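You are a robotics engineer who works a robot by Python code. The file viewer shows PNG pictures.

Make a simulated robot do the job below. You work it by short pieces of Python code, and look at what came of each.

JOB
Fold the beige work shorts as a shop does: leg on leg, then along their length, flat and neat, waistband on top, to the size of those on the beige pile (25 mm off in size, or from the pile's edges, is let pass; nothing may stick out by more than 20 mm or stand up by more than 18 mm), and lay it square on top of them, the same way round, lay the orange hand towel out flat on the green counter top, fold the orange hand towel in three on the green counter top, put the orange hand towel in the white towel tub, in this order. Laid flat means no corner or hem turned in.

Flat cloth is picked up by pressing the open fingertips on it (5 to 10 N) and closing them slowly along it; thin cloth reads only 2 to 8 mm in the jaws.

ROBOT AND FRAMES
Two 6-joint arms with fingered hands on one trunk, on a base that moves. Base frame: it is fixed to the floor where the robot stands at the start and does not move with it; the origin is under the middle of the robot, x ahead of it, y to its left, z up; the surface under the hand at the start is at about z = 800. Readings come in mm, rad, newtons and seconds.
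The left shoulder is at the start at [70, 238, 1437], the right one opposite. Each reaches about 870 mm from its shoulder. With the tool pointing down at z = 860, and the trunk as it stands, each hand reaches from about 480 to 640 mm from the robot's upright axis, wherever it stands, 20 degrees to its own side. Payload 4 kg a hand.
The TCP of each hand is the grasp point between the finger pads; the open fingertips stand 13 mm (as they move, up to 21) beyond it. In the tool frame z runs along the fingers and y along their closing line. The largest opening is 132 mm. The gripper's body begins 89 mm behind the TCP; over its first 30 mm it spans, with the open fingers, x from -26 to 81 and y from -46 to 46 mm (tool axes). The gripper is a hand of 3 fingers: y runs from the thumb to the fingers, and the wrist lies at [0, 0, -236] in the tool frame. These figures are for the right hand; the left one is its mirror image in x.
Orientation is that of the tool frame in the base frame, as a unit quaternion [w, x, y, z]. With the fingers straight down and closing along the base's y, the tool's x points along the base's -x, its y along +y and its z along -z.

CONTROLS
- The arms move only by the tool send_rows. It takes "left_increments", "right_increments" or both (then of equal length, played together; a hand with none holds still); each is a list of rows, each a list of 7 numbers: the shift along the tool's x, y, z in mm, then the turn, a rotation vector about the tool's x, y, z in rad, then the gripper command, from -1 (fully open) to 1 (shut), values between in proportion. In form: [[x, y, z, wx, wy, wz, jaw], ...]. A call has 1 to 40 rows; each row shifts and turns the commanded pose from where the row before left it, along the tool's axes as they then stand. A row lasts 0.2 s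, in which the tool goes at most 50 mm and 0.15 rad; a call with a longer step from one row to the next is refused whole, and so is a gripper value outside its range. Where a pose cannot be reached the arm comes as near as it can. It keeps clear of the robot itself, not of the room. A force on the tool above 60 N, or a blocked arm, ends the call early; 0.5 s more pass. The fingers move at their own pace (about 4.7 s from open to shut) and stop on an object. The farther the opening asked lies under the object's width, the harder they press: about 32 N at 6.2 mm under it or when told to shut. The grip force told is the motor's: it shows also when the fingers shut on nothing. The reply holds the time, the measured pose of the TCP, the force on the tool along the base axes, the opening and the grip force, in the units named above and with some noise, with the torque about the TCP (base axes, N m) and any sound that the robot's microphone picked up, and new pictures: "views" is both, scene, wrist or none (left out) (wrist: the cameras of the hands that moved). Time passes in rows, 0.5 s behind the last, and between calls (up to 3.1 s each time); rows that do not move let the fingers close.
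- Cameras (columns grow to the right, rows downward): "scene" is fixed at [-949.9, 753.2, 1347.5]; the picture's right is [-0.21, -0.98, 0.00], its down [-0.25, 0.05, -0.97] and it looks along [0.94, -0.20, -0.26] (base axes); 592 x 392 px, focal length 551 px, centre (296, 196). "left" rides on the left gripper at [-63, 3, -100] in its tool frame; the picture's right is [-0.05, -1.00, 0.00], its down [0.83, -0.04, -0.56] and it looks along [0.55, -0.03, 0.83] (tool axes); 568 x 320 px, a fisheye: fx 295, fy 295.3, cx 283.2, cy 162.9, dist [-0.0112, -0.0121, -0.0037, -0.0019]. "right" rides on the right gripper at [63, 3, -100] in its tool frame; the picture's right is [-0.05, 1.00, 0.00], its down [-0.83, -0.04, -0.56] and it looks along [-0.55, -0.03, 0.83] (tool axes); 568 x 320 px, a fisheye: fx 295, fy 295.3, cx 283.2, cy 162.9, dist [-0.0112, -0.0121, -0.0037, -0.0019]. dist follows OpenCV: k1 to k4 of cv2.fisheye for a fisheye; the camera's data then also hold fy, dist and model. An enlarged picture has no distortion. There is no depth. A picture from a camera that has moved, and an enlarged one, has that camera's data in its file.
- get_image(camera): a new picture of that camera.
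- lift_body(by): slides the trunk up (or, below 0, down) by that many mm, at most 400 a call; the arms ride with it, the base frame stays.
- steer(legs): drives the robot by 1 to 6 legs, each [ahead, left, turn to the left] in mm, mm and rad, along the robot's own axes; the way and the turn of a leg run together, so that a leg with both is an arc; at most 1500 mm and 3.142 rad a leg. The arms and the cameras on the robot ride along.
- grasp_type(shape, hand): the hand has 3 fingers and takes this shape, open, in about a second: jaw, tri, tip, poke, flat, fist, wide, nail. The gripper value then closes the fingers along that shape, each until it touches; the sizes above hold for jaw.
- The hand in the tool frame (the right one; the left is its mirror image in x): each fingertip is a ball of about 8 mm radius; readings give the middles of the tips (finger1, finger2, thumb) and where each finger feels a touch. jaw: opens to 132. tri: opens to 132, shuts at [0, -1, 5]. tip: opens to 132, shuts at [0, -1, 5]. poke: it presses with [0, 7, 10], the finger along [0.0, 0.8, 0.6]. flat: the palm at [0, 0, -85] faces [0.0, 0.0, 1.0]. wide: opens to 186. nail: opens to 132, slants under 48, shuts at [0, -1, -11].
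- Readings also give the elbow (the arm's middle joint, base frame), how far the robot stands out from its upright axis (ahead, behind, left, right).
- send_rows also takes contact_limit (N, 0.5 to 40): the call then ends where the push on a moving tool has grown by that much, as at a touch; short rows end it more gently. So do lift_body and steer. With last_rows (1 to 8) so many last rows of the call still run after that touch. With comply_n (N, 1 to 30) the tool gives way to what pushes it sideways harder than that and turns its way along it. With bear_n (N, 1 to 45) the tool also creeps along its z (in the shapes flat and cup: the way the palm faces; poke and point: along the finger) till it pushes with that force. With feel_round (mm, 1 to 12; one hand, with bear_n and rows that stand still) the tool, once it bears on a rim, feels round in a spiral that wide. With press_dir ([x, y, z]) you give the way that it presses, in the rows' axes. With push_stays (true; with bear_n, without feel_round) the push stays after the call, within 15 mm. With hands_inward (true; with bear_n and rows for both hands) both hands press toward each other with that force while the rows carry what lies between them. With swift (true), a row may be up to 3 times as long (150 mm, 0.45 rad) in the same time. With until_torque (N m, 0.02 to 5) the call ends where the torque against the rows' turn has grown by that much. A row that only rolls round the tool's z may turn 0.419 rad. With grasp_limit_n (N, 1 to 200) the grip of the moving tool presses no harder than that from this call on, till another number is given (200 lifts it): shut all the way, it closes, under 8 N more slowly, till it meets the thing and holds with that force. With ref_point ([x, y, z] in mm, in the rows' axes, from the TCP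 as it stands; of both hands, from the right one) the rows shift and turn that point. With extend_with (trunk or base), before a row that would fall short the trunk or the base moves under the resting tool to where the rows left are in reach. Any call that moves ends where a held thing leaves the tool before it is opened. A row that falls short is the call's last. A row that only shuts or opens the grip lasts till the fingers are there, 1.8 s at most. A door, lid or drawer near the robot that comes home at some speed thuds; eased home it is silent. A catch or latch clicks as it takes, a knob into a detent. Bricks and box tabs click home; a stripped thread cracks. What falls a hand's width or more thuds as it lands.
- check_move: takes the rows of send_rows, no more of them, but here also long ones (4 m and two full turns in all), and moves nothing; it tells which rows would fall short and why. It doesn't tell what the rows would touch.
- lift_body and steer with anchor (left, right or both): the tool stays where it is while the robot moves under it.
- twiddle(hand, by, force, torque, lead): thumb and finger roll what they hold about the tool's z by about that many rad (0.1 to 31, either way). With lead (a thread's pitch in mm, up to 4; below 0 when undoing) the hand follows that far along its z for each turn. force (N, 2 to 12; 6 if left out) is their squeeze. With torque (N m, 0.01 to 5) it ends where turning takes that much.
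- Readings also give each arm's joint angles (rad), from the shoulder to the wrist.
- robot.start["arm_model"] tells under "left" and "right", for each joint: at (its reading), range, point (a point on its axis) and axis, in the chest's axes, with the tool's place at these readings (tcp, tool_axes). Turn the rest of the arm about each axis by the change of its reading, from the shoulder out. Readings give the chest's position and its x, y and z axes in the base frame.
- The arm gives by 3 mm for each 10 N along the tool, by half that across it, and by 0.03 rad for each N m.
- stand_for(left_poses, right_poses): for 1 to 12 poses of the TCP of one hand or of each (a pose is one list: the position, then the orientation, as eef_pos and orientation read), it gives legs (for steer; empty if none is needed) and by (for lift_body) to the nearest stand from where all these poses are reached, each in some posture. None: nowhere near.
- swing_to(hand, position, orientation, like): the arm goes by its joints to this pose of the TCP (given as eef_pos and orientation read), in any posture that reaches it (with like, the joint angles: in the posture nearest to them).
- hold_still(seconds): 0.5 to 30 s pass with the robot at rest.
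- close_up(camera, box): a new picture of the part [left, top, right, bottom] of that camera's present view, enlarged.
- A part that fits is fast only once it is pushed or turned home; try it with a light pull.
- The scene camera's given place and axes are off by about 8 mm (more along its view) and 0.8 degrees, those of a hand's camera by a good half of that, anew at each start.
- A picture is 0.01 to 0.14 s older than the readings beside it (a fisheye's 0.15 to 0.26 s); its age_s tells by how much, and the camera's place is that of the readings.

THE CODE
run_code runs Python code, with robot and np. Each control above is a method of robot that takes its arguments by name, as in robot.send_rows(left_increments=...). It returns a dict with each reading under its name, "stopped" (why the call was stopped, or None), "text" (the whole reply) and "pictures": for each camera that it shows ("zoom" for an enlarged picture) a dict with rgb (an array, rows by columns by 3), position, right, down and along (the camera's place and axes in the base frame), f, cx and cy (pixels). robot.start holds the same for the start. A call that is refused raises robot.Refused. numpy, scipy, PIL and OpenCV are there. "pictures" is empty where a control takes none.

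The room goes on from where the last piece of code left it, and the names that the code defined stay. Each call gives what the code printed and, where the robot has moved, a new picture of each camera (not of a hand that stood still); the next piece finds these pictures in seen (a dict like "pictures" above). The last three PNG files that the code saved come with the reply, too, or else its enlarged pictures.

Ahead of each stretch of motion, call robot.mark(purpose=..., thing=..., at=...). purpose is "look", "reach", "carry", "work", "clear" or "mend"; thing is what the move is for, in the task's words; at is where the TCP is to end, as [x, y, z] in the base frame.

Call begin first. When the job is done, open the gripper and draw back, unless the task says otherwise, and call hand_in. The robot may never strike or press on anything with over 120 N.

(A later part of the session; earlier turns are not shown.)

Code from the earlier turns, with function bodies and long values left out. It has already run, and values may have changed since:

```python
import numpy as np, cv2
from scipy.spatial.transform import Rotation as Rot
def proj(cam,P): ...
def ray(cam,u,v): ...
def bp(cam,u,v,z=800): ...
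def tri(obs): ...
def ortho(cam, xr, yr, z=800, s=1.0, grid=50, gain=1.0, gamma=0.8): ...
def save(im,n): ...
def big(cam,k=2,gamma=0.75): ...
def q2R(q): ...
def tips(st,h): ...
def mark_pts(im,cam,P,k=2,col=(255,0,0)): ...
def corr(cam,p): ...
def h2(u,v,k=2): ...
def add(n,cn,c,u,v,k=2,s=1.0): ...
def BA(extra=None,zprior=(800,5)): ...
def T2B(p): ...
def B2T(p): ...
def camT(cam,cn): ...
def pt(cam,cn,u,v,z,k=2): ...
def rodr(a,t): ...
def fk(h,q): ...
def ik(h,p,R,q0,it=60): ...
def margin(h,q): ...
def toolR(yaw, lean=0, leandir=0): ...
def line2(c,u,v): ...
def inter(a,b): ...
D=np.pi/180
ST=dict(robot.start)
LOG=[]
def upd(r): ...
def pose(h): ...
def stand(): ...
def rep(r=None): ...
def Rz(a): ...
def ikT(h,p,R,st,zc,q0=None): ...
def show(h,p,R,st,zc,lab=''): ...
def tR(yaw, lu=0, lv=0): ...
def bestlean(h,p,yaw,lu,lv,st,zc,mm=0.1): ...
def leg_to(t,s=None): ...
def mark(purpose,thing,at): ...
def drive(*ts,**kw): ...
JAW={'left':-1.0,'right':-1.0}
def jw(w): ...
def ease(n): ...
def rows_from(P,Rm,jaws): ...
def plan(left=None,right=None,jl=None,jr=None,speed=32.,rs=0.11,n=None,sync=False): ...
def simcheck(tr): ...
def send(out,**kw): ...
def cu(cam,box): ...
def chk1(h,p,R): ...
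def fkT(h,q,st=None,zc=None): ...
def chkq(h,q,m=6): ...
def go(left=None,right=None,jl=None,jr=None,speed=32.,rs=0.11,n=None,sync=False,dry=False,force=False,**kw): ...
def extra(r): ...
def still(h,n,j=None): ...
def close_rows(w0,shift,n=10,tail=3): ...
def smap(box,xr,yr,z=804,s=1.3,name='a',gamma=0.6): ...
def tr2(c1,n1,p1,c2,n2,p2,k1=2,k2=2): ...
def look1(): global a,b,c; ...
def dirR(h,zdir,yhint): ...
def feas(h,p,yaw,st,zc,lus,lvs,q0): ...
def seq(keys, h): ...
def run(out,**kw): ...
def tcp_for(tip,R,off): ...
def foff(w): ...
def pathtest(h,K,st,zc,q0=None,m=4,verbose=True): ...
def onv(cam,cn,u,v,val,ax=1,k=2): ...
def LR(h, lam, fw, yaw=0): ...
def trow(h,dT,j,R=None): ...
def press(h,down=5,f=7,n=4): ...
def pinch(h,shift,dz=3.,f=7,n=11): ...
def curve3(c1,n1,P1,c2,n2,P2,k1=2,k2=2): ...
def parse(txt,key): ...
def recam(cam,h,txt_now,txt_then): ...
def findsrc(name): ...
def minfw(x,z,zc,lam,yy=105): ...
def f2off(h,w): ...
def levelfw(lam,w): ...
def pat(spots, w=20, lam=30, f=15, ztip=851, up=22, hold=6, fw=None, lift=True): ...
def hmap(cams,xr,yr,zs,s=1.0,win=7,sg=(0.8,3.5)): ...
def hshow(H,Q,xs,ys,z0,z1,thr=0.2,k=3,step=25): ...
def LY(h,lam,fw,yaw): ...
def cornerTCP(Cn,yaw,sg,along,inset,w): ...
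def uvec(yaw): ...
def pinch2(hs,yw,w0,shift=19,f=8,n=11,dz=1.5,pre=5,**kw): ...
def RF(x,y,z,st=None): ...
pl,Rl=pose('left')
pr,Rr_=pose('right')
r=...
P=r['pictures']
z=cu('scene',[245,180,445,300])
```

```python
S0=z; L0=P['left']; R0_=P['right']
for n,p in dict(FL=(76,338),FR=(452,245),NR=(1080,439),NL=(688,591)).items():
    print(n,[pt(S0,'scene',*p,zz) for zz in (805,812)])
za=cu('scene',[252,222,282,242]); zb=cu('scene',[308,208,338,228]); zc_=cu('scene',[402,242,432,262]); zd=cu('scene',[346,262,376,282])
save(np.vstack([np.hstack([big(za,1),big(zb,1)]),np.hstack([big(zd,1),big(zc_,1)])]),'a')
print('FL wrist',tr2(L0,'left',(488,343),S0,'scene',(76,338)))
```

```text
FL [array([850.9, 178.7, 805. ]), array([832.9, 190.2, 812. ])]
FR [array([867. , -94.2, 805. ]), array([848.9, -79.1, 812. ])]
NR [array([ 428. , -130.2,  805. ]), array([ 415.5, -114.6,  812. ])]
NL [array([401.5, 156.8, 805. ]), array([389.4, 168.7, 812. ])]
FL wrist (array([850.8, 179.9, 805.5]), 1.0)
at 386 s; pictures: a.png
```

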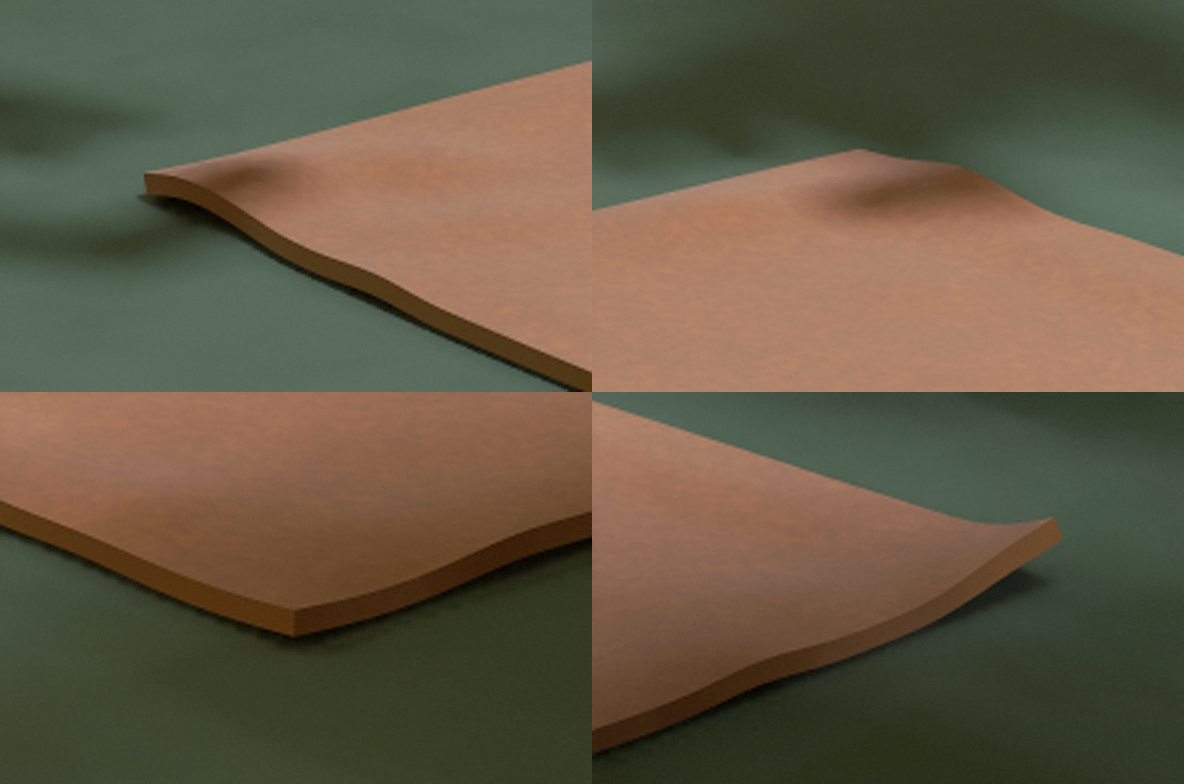

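```python
import re
def lastposes(n=12):
    for t in LOG[-n:]:
        o=[]
        for key in ('clock','left_eef_pos','left_grip_width','right_eef_pos','right_grip_width'):
            m=re.search(key+r'[^:]*:\s*([^\n]*)',t)
            if m:
                v=np.array([float(x) for x in re.findall(r'-?\d+\.?\d*',m.group(1))])
                o.append(B2T(v[:3]).round(1) if 'pos' in key else v[0])
        print(o)
lastposes(14)
AL=2.6
ex=uvec(AL); ey=uvec(AL+90); N0=np.array([406.5,23,0])
def TW(s,t,z): return N0+s*ex+t*ey+np.array([0,0,z])
for n_,c in dict(FL=(851,180),FR=(867,-93),NL=(400,158),NR=(413,-112)).items():
    d=np.array([*c,0])-N0; print(n_,round(d@ex,1),round(d@ey,1))
st=stand()
for h,sg in (('left',1),('right',-1)):
    for s,z_,fw,lam in ((421,822,4,25),(390,870,5,25),(310,915,15,26),(240,885,28,27),(205,826,36,27)):
        show(h,TW(s,sg*109,z_),LY(h,lam,fw,AL),st,1347,str((s,fw)))
```

```text
[np.float64(334.5), array([ 668.6,  665.7, 1111.2]), np.float64(3.8), array([ 761.1,  465.3, 1111.7]), np.float64(3.2)]
[np.float64(336.9), array([ 670.4,  662.9, 1110.9]), np.float64(3.8), array([ 759.7,  469.3, 1111.4]), np.float64(3.2)]
[np.float64(351.1), array([292. , 151.3, 863.8]), np.float64(2.9), array([289.5, -61.5, 865. ]), np.float64(2.9)]
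[np.float64(363.1), array([814. , 148.3, 824. ]), np.float64(2.6), array([812.8, -63.6, 823.9]), np.float64(2.9)]
[np.float64(366.0), array([800.1, 166. , 906. ]), np.float64(43.8), array([798.8, -81.6, 905.8]), np.float64(42.3)]
[np.float64(368.3), array([800.2, 165.5, 905.9]), np.float64(43.8), array([ 785.1, -159.4,  862.6]), np.float64(42.3)]
[np.float64(371.1), array([824.1, 153.5, 850.3]), np.float64(25.8), array([819.9, -73.2, 851.1]), np.float64(25.2)]
[np.float64(372.6), array([824.6, 153.4, 820.3]), np.float64(25.8), array([821.3, -72.7, 821.1]), np.float64(25.2)]
[np.float64(374.1), array([825.7, 151.9, 818.5]), np.float64(26.4), array([822.1, -70.9, 818.9]), np.float64(26.1)]
[np.float64(376.4), array([818.1, 150. , 818. ]), np.float64(10.7), array([813.8, -69.9, 817.8]), np.float64(12.2)]
[np.float64(379.2), array([802.8, 149.8, 868.2]), np.float64(6.4), array([800.4, -70.1, 869.1]), np.float64(8.1)]
[np.float64(382.0), array([803.6, 150.4, 824.4]), np.float64(6.1), array([802.7, -69.7, 824.4]), np.float64(8.1)]
[np.float64(383.7), array([815.7, 150.5, 833.7]), np.float64(34.8), array([815. , -69.7, 832.9]), np.float64(35.7)]
[np.float64(386.2), array([812. , 152.1, 914.6]), np.float64(35.1), array([812.5, -70.2, 915.4]), np.float64(36.2)]
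FL 451.2 136.7
FR 454.8 -136.8
NL -0.4 135.2
NR 0.4 -135.2
(421, 4) left [822. 151. 822.] err 0.0 marg 0.09 [ 0.67 -0.06  0.    0.73  0.4  -1.32 -0.01]
(390, 5) left [791. 150. 870.] err 0.0 marg 0.08 [ 0.49 -0.07  0.    1.18  0.36 -1.55  0.08]
(310, 15) left [711. 146. 915.] err 0.0 marg 0.02 [ 0.13 -0.13  0.    1.8   0.31 -1.65  0.06]
(240, 28) left [641. 143. 885.] err 19.6 marg 0.00 [-0.25 -0.15  0.    2.04  0.32 -1.34 -0.16]
(205, 36) left [606. 141. 826.] err 14.2 marg 0.00 [-0.44 -0.15  0.    1.94  0.43 -0.96 -0.38]
(421, 4) right [832. -67. 822.] err 0.0 marg 0.11 [ 0.83 -0.04  0.    0.45  0.43 -1.25 -0.17]
(390, 5) right [801. -68. 870.] err 0.0 marg 0.10 [ 0.57 -0.05  0.    1.05  0.4  -1.56 -0.04]
(310, 15) right [721. -72. 915.] err 0.0 marg 0.10 [ 0.2  -0.05  0.    1.72  0.42 -1.68 -0.01]
(240, 28) right [651. -75. 885.] err 0.0 marg 0.13 [-0.18 -0.02  0.    1.98  0.49 -1.37 -0.17]
(205, 36) right [616. -77. 826.] err 0.0 marg 0.14 [-0.37 -0.01  0.    1.9   0.59 -1.02 -0.39]
at 386 s; pictures: none, as the robot has not moved
```

```python
for h,sg,lams in (('left',1,(30,32)),):
    for lam in lams:
        for s,z_,fw in ((310,915,15),(240,885,28),(205,826,36)): show(h,TW(s,sg*109,z_),LY(h,lam,fw,AL),st,1347,str((s,fw,lam)))
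r=upd(robot.hold_still(seconds=1.0))
pL=TW(420.5,109,822.5); pR=TW(424,-109,822.5)
mark('reach','orange hand towel',pL)
r=go(left=[(pL+[0,0,25],LY('left',25,5.5,AL)),(pL,None)],right=[(pR+[0,0,25],LY('right',24,5.5,AL)),(pR,None)],speed=20,sync=True,views='wrist')
P=r['pictures']; save(np.vstack([big(P['left']),big(P['right'])]),'a')
for h in ('left','right'): print([B2T(np.array(t)).round(1) for t in tips(ST,h)])
```

```text
(310, 15, 30) left [711. 146. 915.] err 0.0 marg 0.07 [ 0.13 -0.08  0.    1.78  0.43 -1.62  0.07]
(240, 28, 30) left [641. 143. 885.] err 0.0 marg 0.02 [-0.25 -0.13  0.    2.02  0.41 -1.33 -0.15]
(205, 36, 30) left [606. 141. 826.] err 0.0 marg 0.02 [-0.43 -0.13  0.    1.92  0.53 -0.97 -0.4 ]
(310, 15, 32) left [711. 146. 915.] err 0.0 marg 0.10 [ 0.13 -0.05  0.    1.77  0.49 -1.61  0.07]
(240, 28, 32) left [641. 143. 885.] err 0.0 marg 0.05 [-0.24 -0.1   0.    2.01  0.48 -1.32 -0.15]
(205, 36, 32) left [606. 141. 826.] err 0.0 marg 0.05 [-0.42 -0.1   0.    1.91  0.59 -0.97 -0.41]
left rows 6 worst err 0.0 min marg 0.08 max dq 0.09 end q [ 0.64 -0.06  0.    0.79  0.39 -1.32 -0.02]
right rows 6 worst err 0.0 min marg 0.10 max dq 0.15 end q [ 0.8  -0.05  0.    0.52  0.41 -1.26 -0.15]
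stopped: None
t 389.4 stand [205.5  49.6] -0.3 chest z 1347.0
left [821.9 150.5 822. ] y [0.99 0.04 0.09] z [ 0.1  -0.42 -0.9 ] w 35.1 gf 0.0 F [-0.1  0.2  0.2] q [ 0.62 -0.06  0.    0.84  0.4  -1.34 -0.01]
right [834.6 -67.7 822.4] y [0.99 0.05 0.09] z [ 0.07  0.41 -0.91] w 36.2 gf 0.2 F [-0.6 -0.6  0.9] q [ 0.75 -0.05  0.    0.61  0.4  -1.3  -0.14]
[array([847.8, 138.8, 825.2]), array([847.6, 159.3, 813.7]), array([795.7, 147.7, 816.4])]
[array([860.2, -53.5, 825. ]), array([862.3, -75. , 815.3]), array([807.9, -67.2, 816.6])]
at 389 s; pictures: scene, right, left, a.png
```

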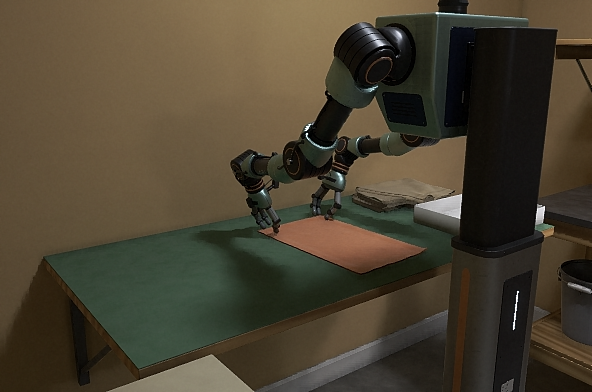

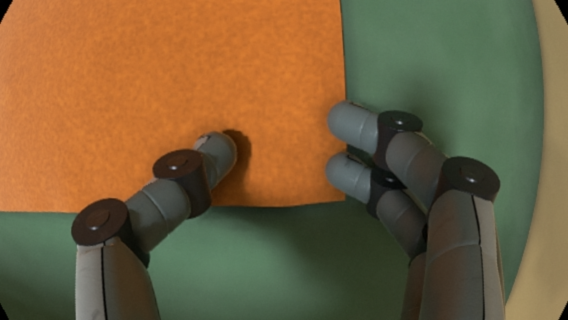

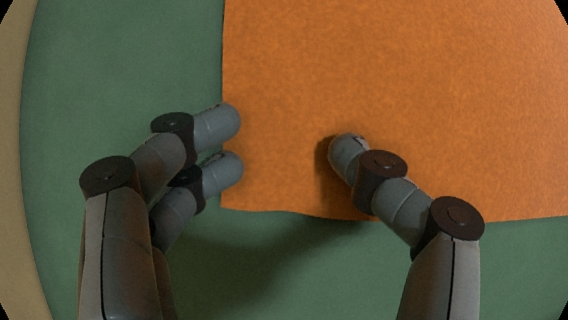

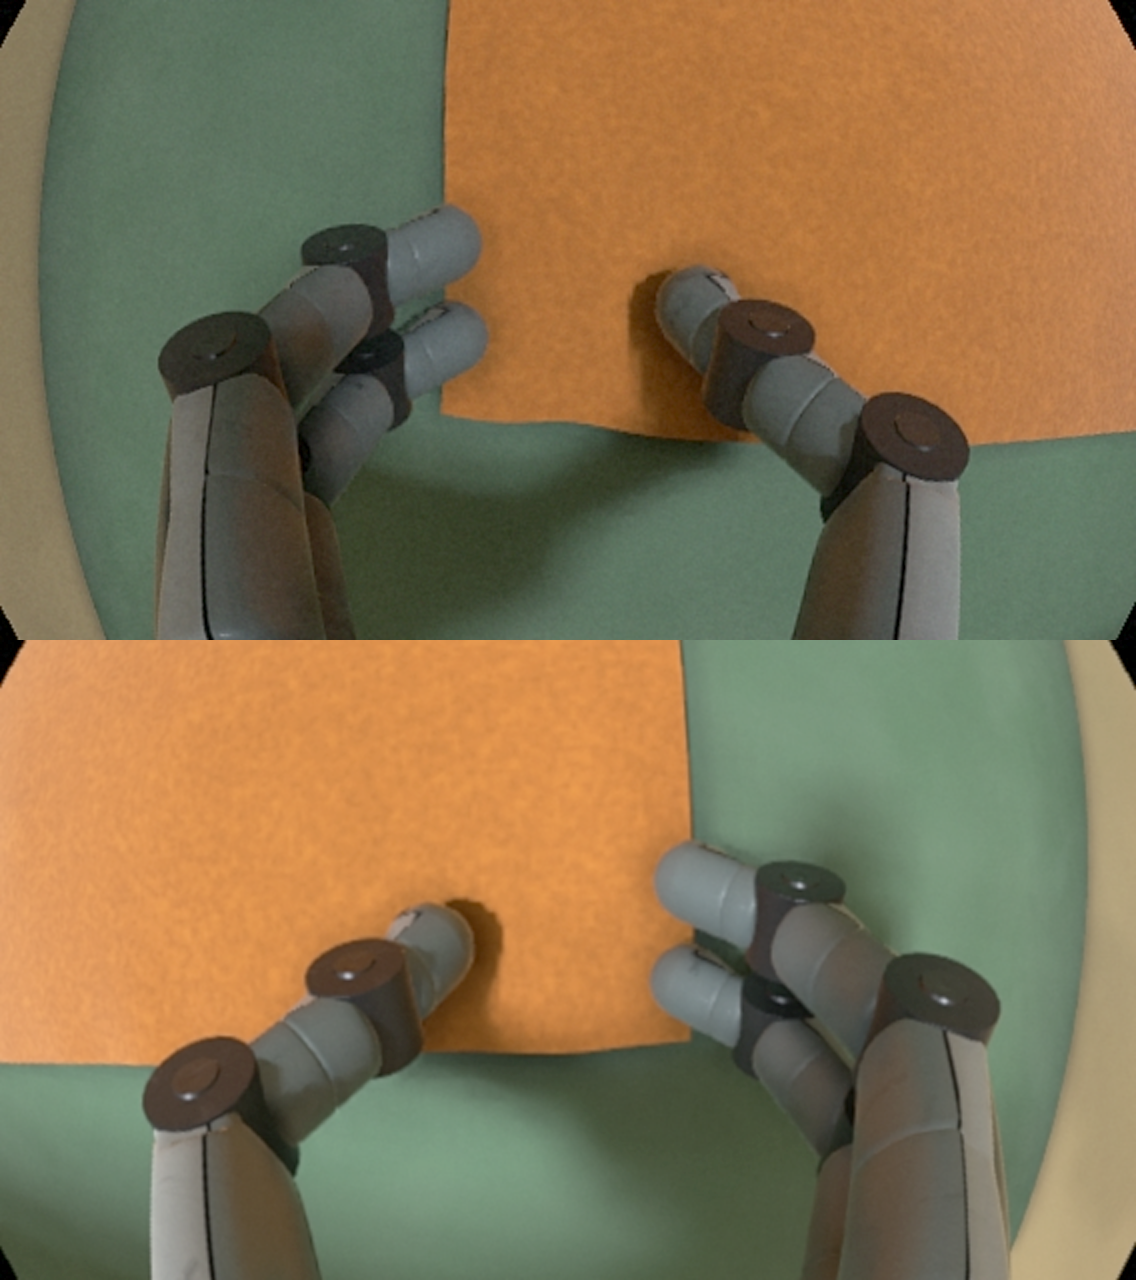

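```python
def pinch3(hs,dirs,w0,dfw,shift=15,f=8,n=10,dz=1.0,pre=4,**kw):
    out={}
    for h in hs:
        R=pose(h)[1]; rv=R.T@(-uvec(AL+90))*dfw[h]*D
        R2=R@Rot.from_rotvec(rv).as_matrix()
        d=(shift*np.array(dirs[h],float)+np.array([0,0,-dz]))/n
        out[h]=[[0,0,1.5,*map(float,rv),JAW[h]]]+still(h,pre)+[trow(h,d,jw(w0*(1-(i+1)/n)),R2) for i in range(n)]+still(h,3,1.0)
    r=send(out,bear_n=f,views='wrist',**kw); rep(r); extra(r)
    for h in hs: print([B2T(np.array(t)).round(1) for t in tips(ST,h)])
    return r
mark('work','orange hand towel',TW(405,109,819))
r=pinch3(('left','right'),{'left':-ex,'right':-ex},36,{'left':2.0,'right':1.0},shift=15,grasp_limit_n=9)
P=r['pictures']; save(np.vstack([big(P['left']),big(P['right'])]),'a')
save(big(cu('scene',[250,195,340,255]),2),'b')
```

```text
stopped: None
t 393.5 stand [205.5  49.6] -0.3 chest z 1347.1
left [811.1 145.4 817.1] y [0.99 0.04 0.14] z [ 0.15 -0.42 -0.9 ] w 6.1 gf 9.2 F [ 2.2  0.7 10.9] q [ 0.53 -0.07  0.    0.95  0.38 -1.32 -0.02]
right [822.9 -64.3 817.6] y [0.99 0.04 0.12] z [ 0.1   0.4  -0.91] w 10.1 gf 9.6 F [ 2.2 -0.4  9.5] q [ 0.66 -0.06  0.    0.75  0.38 -1.31 -0.12]
  >> left_mean force: [1.99, 1.3, 10.47]
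  >> right_mean force: [2.08, 0.61, 9.45]
[array([817.6, 133.8, 820. ]), array([819. , 155.8, 810.1]), array([806.2, 144.6, 815.1])]
[array([830.8, -51.6, 820.6]), array([834.9, -72.4, 810.2]), array([813. , -64.1, 814.3])]
at 394 s; pictures: scene, right, left, a.png, b.png
```

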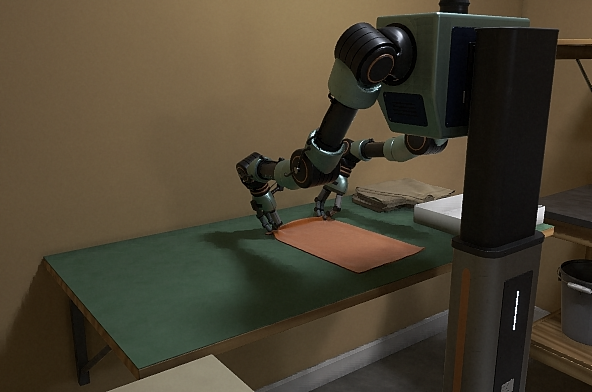

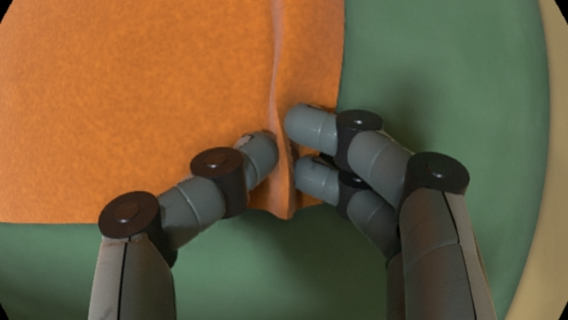

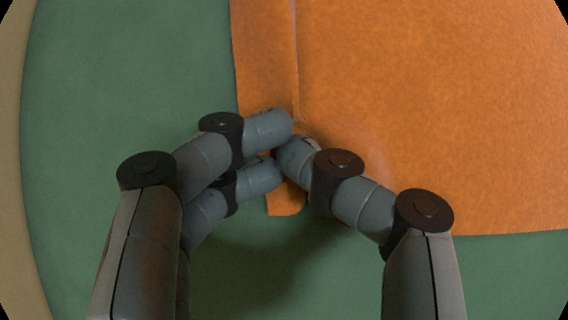

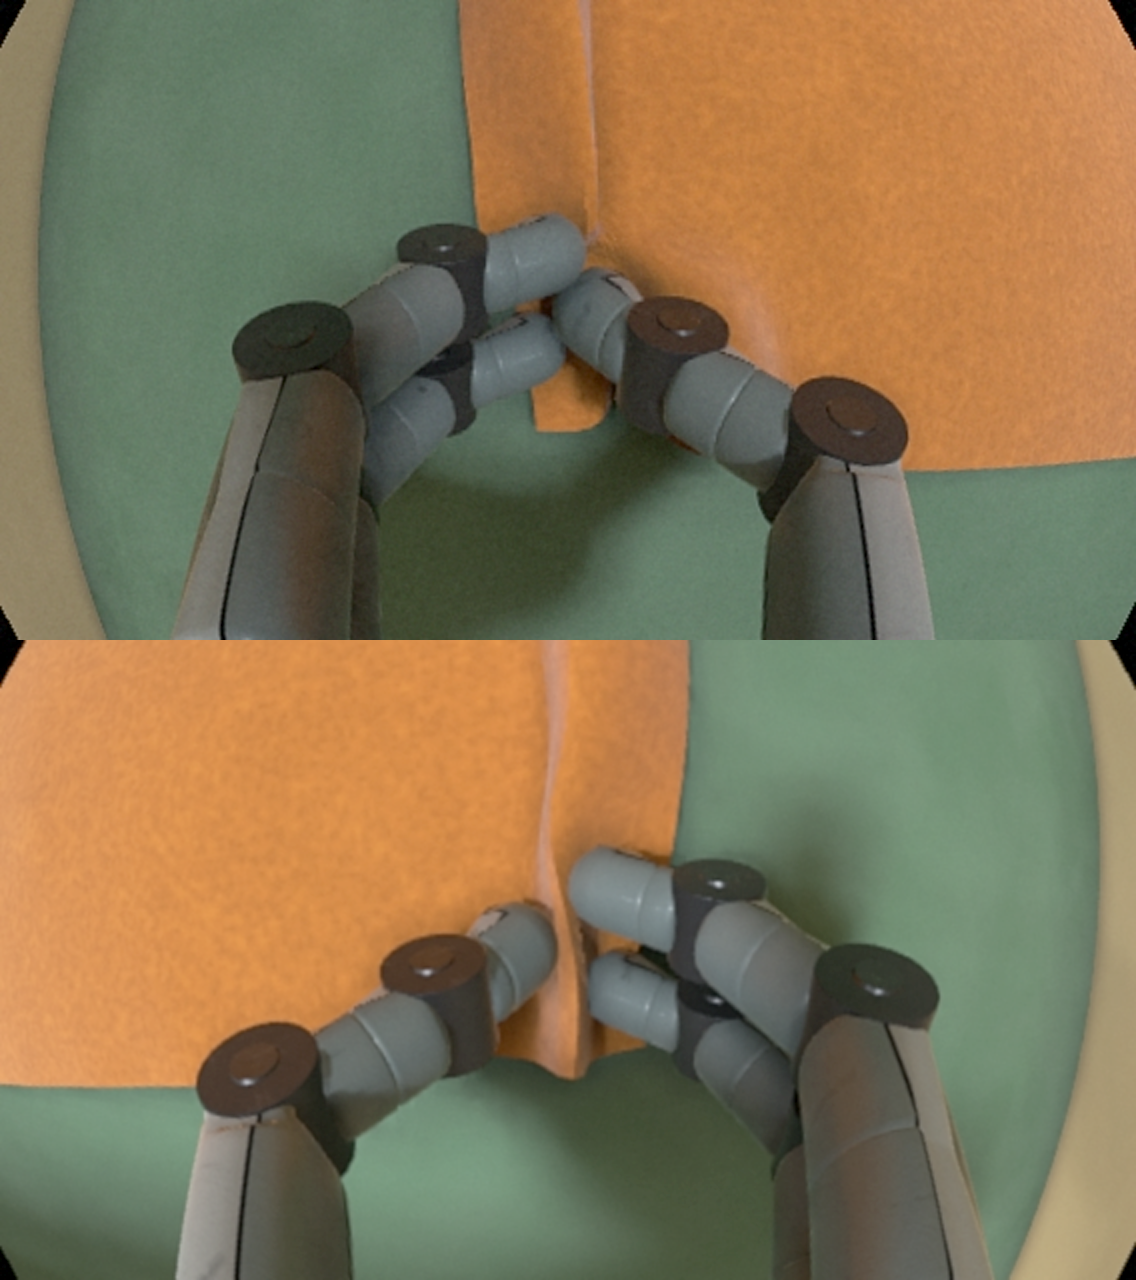

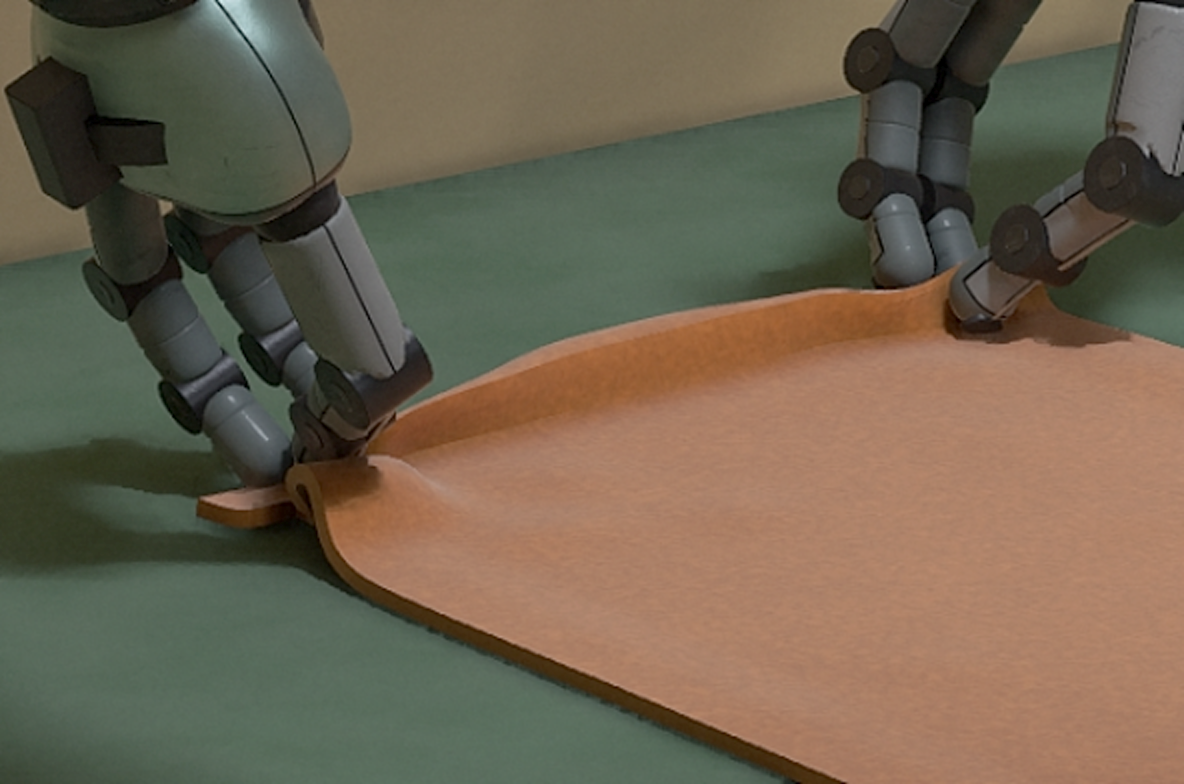

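```python
pl,Rl=pose('left')
mark('mend','orange hand towel',pl+[0,3,22])
Rn=LY('left',25,10,AL)
r=run({'left':seq([(pl+[0,1,8],None,14,2),(pl+[-1,3,22],Rn,32,3),(None,None,32,3)],'left')},views='wrist')
P=r['pictures']; save(big(P['left']),'a')
zz=cu('scene',[250,205,310,245]); save(big(zz,2),'b')
print([B2T(np.array(t)).round(1) for t in tips(ST,'left')])
```

```text
stopped: None
t 395.3 stand [205.5  49.6] -0.3 chest z 1347.1
left [807.  149.3 834. ] y [0.99 0.05 0.16] z [ 0.17 -0.42 -0.89] w 31.6 gf 0.0 F [0.2 0.4 0.3] q [ 0.48 -0.07  0.    1.08  0.38 -1.38  0.  ]
right [823.3 -64.2 817.6] y [0.99 0.05 0.12] z [ 0.09  0.4  -0.91] w 9.9 gf 9.3 F [ 2.  -0.4 10.2] q [ 0.66 -0.06  0.    0.75  0.38 -1.32 -0.12]
  >> left_mean force: [-0.27, 0.17, 0.12]
  >> right_mean force: [2.11, 0.28, 10.16]
[array([830.9, 138.2, 838.1]), array([832.2, 159.5, 829. ]), array([783.4, 146.3, 826. ])]
at 395 s; pictures: scene, left, a.png, b.png
```

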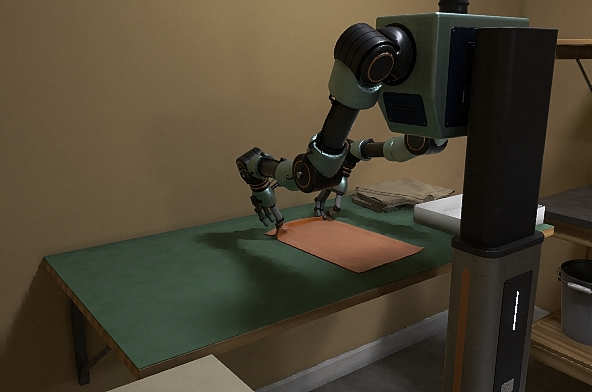

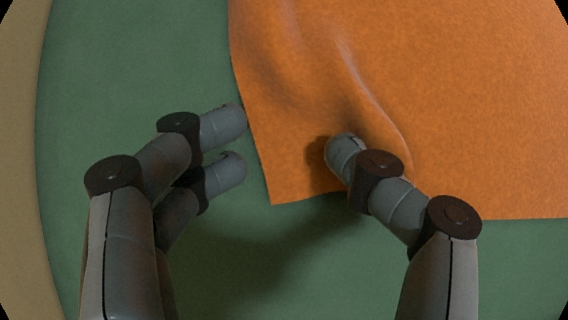

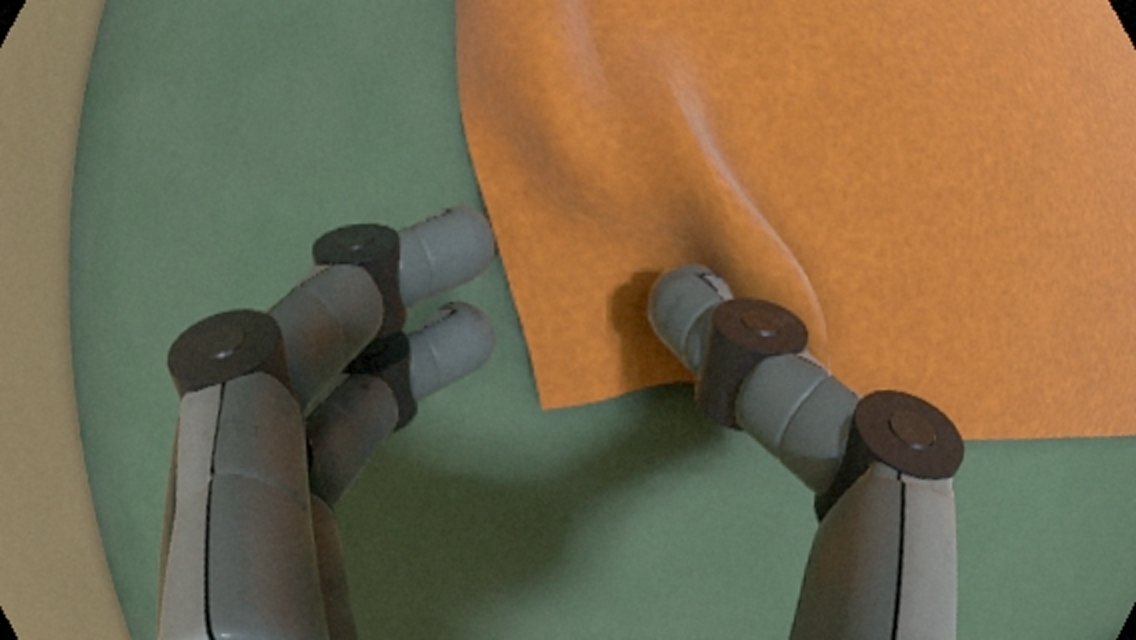

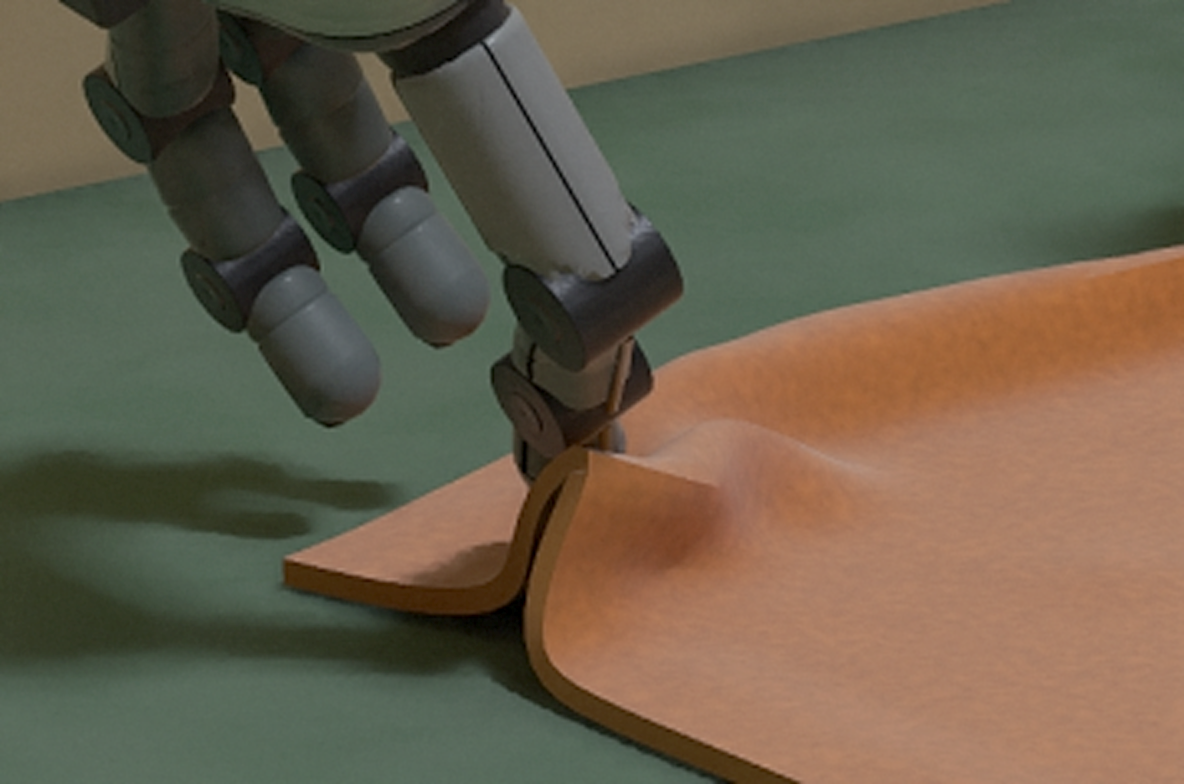

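```python
print('corner',tr2(P['left'],'left',(542,409),zz,'scene',(285,560)))
pl,Rl=pose('left')
mark('mend','orange hand towel',pl+[36,2,5])
j=JAW['left']
rows=[trow('left',[3,0,-6],j),trow('left',[2,0,-5.5],j)]+still('left',2)+[trow('left',ex*5.0+[0,0.1,0],j) for _ in range(6)]+still('left',1)
r=send({'left':rows},bear_n=5,views='none'); rep(r); print([B2T(np.array(t)).round(1) for t in tips(ST,'left')])
pl,Rl=pose('left')
r=go(left=[(pl+[0,0,14],None),(pl+[-6,0,26],LY('left',25,8,AL))],speed=14,views='wrist')
P=r['pictures']; save(big(P['left']),'a')
zz=cu('scene',[250,205,310,245]); save(big(zz,2),'b')
print([B2T(np.array(t)).round(1) for t in tips(ST,'left')])
```

```text
corner (array([816.2, 178.1, 805.4]), 1.0)
stopped: None
t 397.7 stand [205.5  49.6] -0.3 chest z 1347.1
left [843.  148.7 821.1] y [0.99 0.05 0.16] z [ 0.16 -0.42 -0.89] w 31.3 gf 0.0 F [-1.2  0.2  3.7] q [ 0.66 -0.06  0.    0.74  0.41 -1.24 -0.05]
right [823.  -64.2 817.5] y [0.99 0.05 0.12] z [ 0.09  0.4  -0.91] w 9.9 gf 8.6 F [ 1.3 -0.6 10. ] q [ 0.66 -0.06  0.    0.75  0.38 -1.32 -0.12]
[array([866.9, 137.7, 825.1]), array([868.2, 158.8, 815.9]), array([818. , 145.8, 813.6])]
left rows 3 worst err 0.0 min marg 0.08 max dq 0.07 end q [ 0.65 -0.07  0.    0.85  0.38 -1.34 -0.  ]
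stopped: None
t 399.4 stand [205.5  49.6] -0.3 chest z 1347.1
left [837.1 149.3 844.3] y [0.99 0.05 0.14] z [ 0.15 -0.41 -0.9 ] w 30.7 gf 0.0 F [-0.2  0.2 -0.1] q [ 0.62 -0.07  0.    0.89  0.37 -1.35  0.  ]
right [823.1 -64.2 817.5] y [0.99 0.05 0.12] z [ 0.09  0.4  -0.91] w 9.9 gf 8.9 F [ 1.4 -0.5 10.6] q [ 0.66 -0.06  0.    0.76  0.38 -1.32 -0.12]
[array([861.1, 138.2, 847.7]), array([862.2, 159.6, 838.9]), array([812.5, 146.3, 837. ])]
at 399 s; pictures: scene, left, a.png, b.png
```

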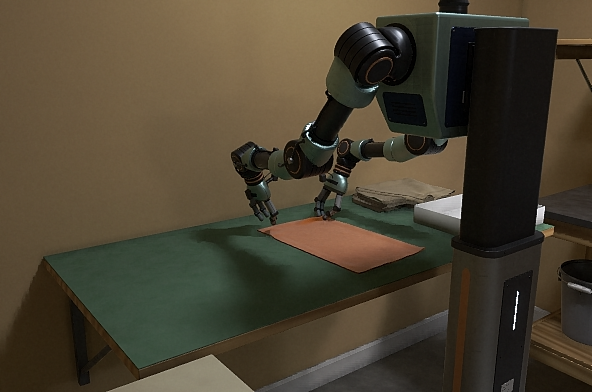

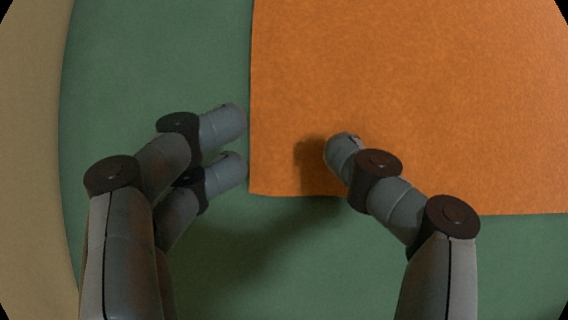

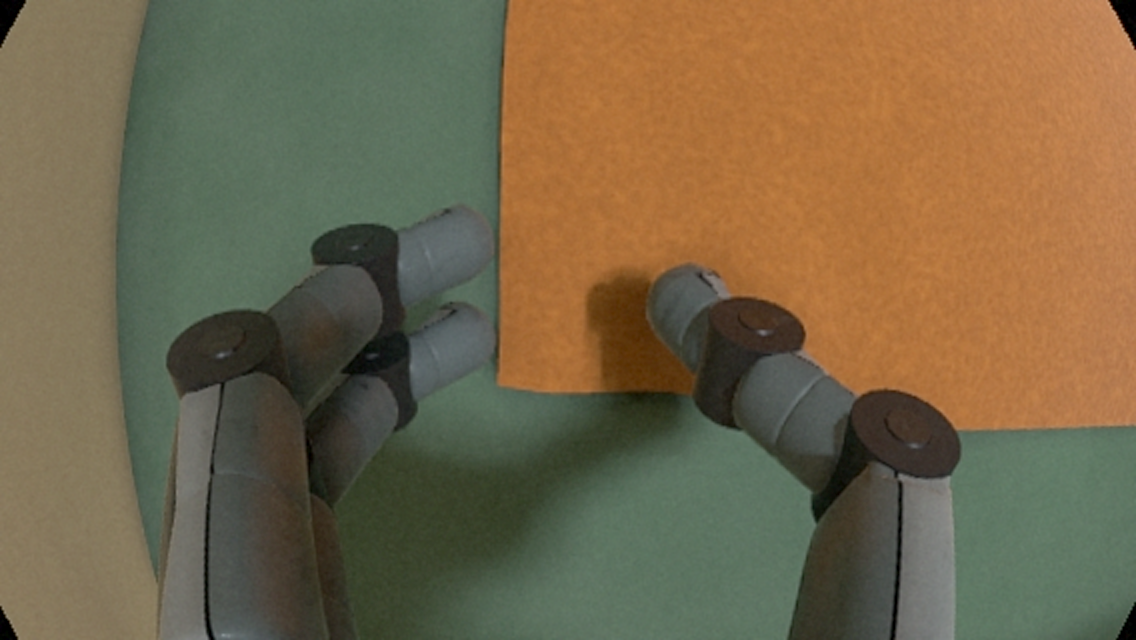

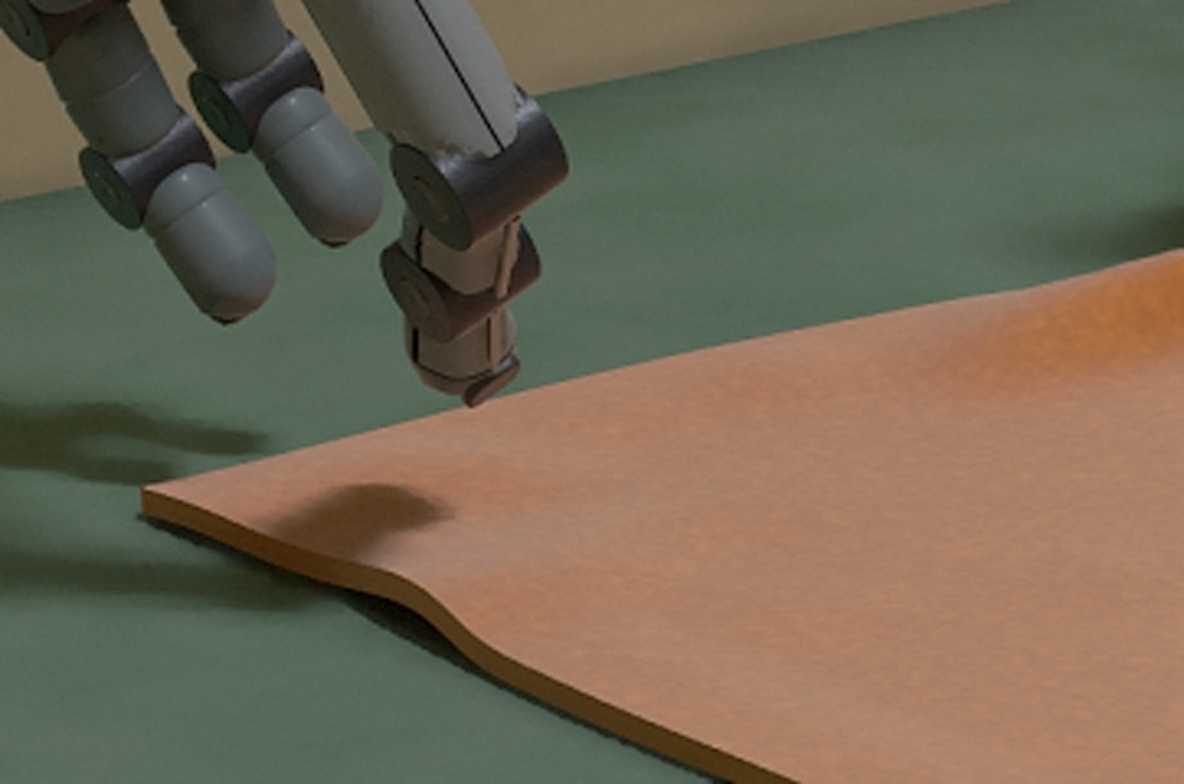

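```python
c,e=tr2(P['left'],'left',(499,385),zz,'scene',(142,487)); print(c,e)
pL=np.array([c[0]-28.0,150.0,822.0])
mark('mend','orange hand towel',pL)
r=go(left=[(pL+[0,0,10],None),(pL,LY('left',24,8,AL))],jl=jw(37),speed=10,views='none')
print([B2T(np.array(t)).round(1) for t in tips(ST,'left')])
def pinch4(hs,dirv,w0,dfw,shift=19,f=7,n=11,dz=1.0,pre=4,wend=0,**kw):
    out={}
    for h in hs:
        p,R=pose(h); Ps=[p];Rs=[R];J=[]
        Ps.append(p+[0,0,-1.5]);Rs.append(R);J.append(JAW[h])
        for i in range(pre): Ps.append(Ps[-1]);Rs.append(R);J.append(JAW[h])
        p1=Ps[-1]
        for i in range(1,n+1):
            a=i/n
            Ps.append(p1+a*(shift*np.array(dirv,float)+[0,0,-dz])); Rs.append(Rot.from_rotvec(-uvec(AL+90)*dfw[h]*D*a).as_matrix()@R); J.append(jw(w0+(wend-w0)*a))
        for i in range(3): Ps.append(Ps[-1]);Rs.append(Rs[-1]);J.append(1.0)
        out[h]=rows_from(Ps,Rs,J)
    r=send(out,bear_n=f,views='wrist',**kw); rep(r); extra(r)
    for h in hs: print([B2T(np.array(t)).round(1) for t in tips(ST,h)])
    return r
r=pinch4(('left',),-ex,37,{'left':7},shift=19,f=7,grasp_limit_n=9)
P=r['pictures']; save(big(P['left']),'a')
zz=cu('scene',[250,205,310,245]); save(big(zz,2),'b')
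```

```text
[860.1 176.4 805.7] 0.9
left rows 4 worst err 0.0 min marg 0.08 max dq 0.04 end q [ 0.65 -0.07  0.    0.77  0.37 -1.27 -0.03]
stopped: None
t 400.5 stand [205.5  49.6] -0.3 chest z 1347.1
left [831.9 149.5 822.4] y [0.99 0.05 0.14] z [ 0.15 -0.41 -0.9 ] w 35.4 gf 0.1 F [-0.4  0.3 -0.1] q [ 0.62 -0.06  0.    0.83  0.38 -1.29 -0.02]
right [823.1 -64.2 817.5] y [0.99 0.05 0.12] z [ 0.09  0.4  -0.91] w 9.9 gf 9.0 F [ 1.5 -0.7 10.4] q [ 0.66 -0.06  0.    0.76  0.38 -1.32 -0.12]
[array([858. , 137.6, 826.3]), array([859.1, 160. , 816.5]), array([804.9, 146.1, 815. ])]
stopped: None
t 404.5 stand [205.5  49.6] -0.3 chest z 1347.1
left [818.5 144.3 815.9] y [0.96 0.04 0.27] z [ 0.27 -0.4  -0.88] w 9.6 gf 9.3 F [2.  0.4 8.7] q [ 0.45 -0.09  0.    1.06  0.34 -1.22 -0.05]
right [822.7 -64.1 817.6] y [0.99 0.04 0.12] z [ 0.1   0.41 -0.91] w 9.9 gf 8.6 F [ 1.4 -0.3  9.7] q [ 0.66 -0.06  0.    0.75  0.38 -1.31 -0.12]
  >> left_mean force: [1.44, 1.03, 8.54]
  >> right_mean force: [1.5, 0.37, 9.67]
[array([825.4, 132.3, 820.5]), array([831.5, 153.9, 810.9]), array([812.5, 143.3, 812.7])]
at 405 s; pictures: scene, left, a.png, b.png
```

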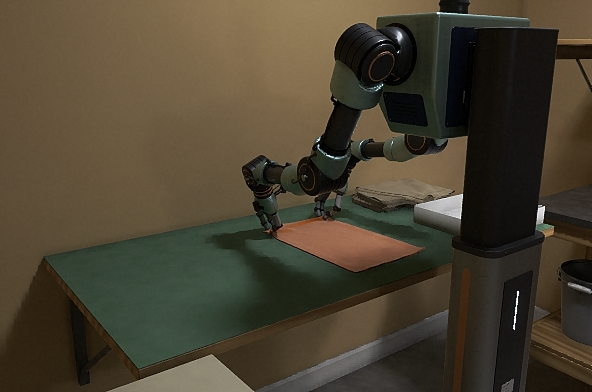

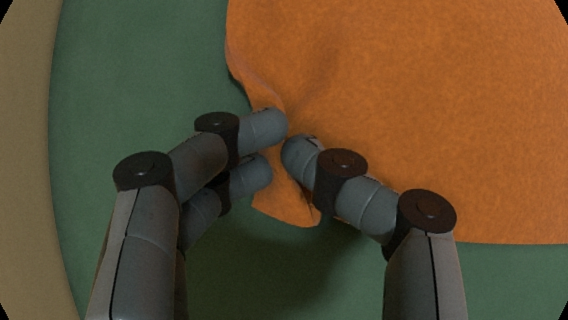

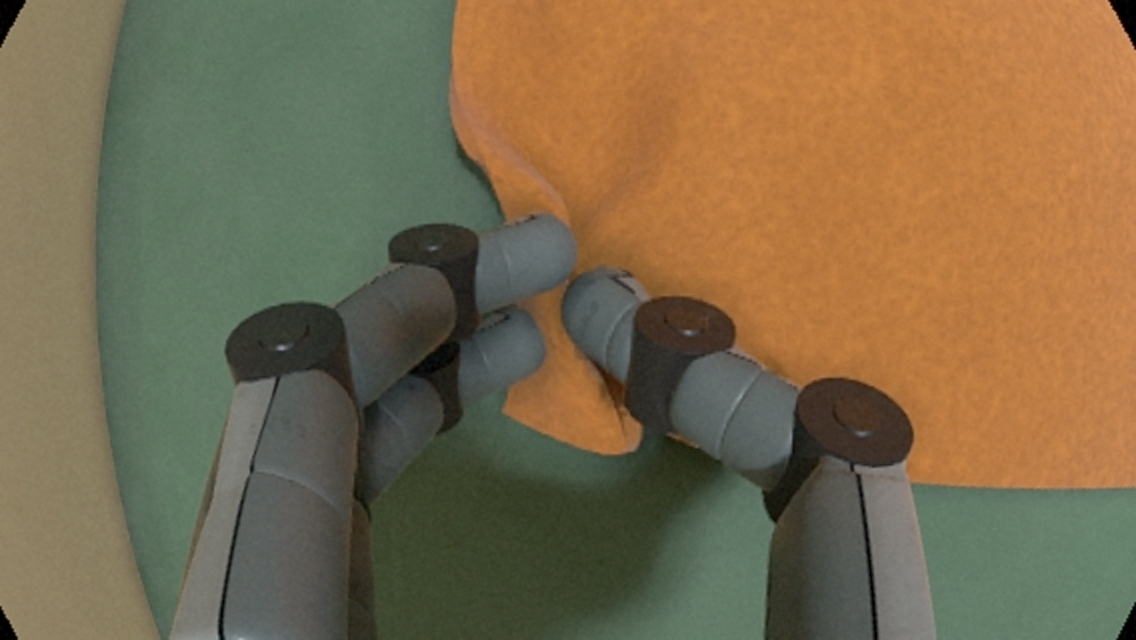

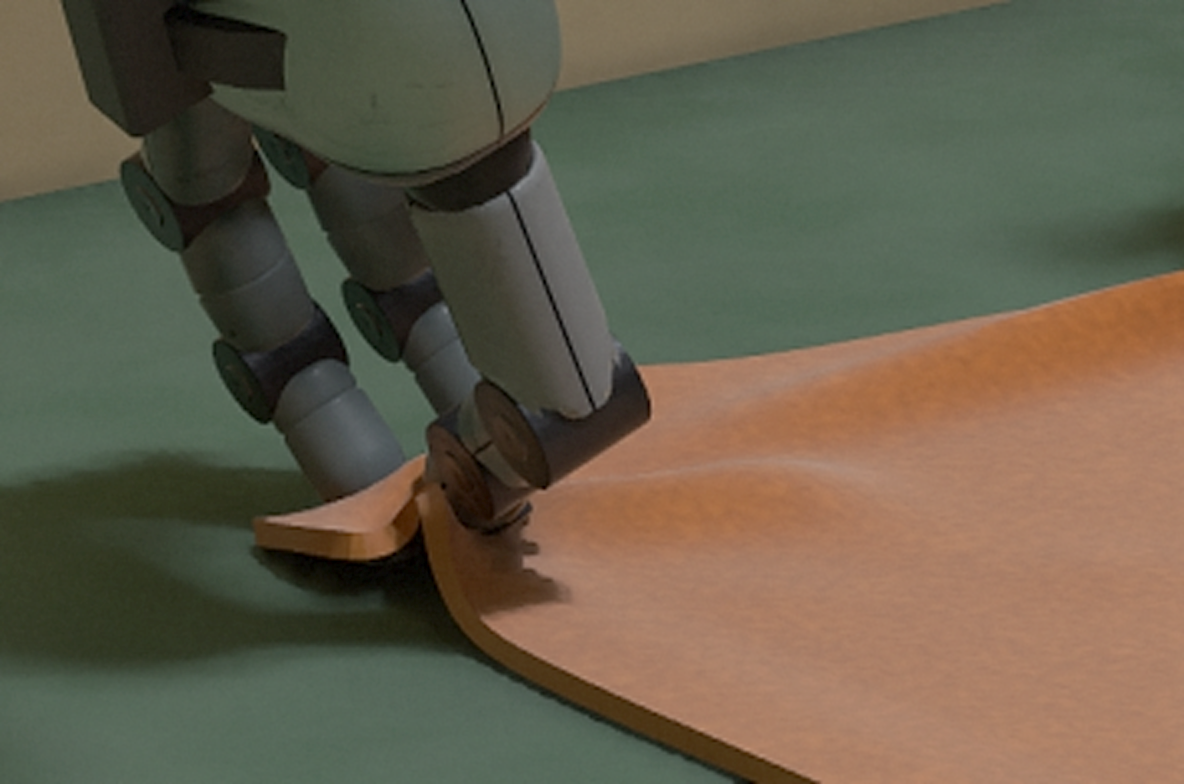

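```python
mark('work','orange hand towel',TW(330,106,895))
r=go(left=[(TW(412,105,840),None),(TW(380,106,878),LY('left',27,16,AL)),(TW(335,106,897),LY('left',29,18,AL))],
     right=[(TW(412,-107,840),None),(TW(380,-106,878),LY('right',24,12,AL)),(TW(335,-106,897),LY('right',23,18,AL))],speed=14,sync=True,views='wrist')
P=r['pictures']; save(np.vstack([big(P['left']),big(P['right'])]),'a')
z=cu('scene',[245,180,445,300]); save(big(z,2),'b')
```

```text
left rows 12 worst err 0.0 min marg 0.06 max dq 0.08 end q [ 0.16 -0.09  0.    1.68  0.4  -1.51  0.01]
right rows 12 worst err 0.0 min marg 0.06 max dq 0.13 end q [ 0.22 -0.09  0.    1.63  0.33 -1.57 -0.06]
stopped: stopped in row 7 (left hand): the held thing left the tool; the commanded pose is now the measured one
t 406.4 stand [205.5  49.6] -0.3 chest z 1347.0
left [783.3 146.7 869.4] y [0.96 0.04 0.26] z [ 0.25 -0.44 -0.86] w 0.0 gf 8.9 F [-0.3  0.3  0.1] q [ 0.32 -0.08  0.    1.42  0.37 -1.45  0.01]
right [793.9 -66.1 870. ] y [0.98 0.04 0.19] z [ 0.15  0.41 -0.9 ] w 8.4 gf 8.8 F [-0.3 -0.3  0.7] q [ 0.45 -0.06  0.    1.25  0.37 -1.53 -0.05]
  >> stopped in row 7 (left hand): the held thing left the tool; the commanded pose is now the measured one
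at 407 s; pictures: scene, right, left, a.png, b.png
```

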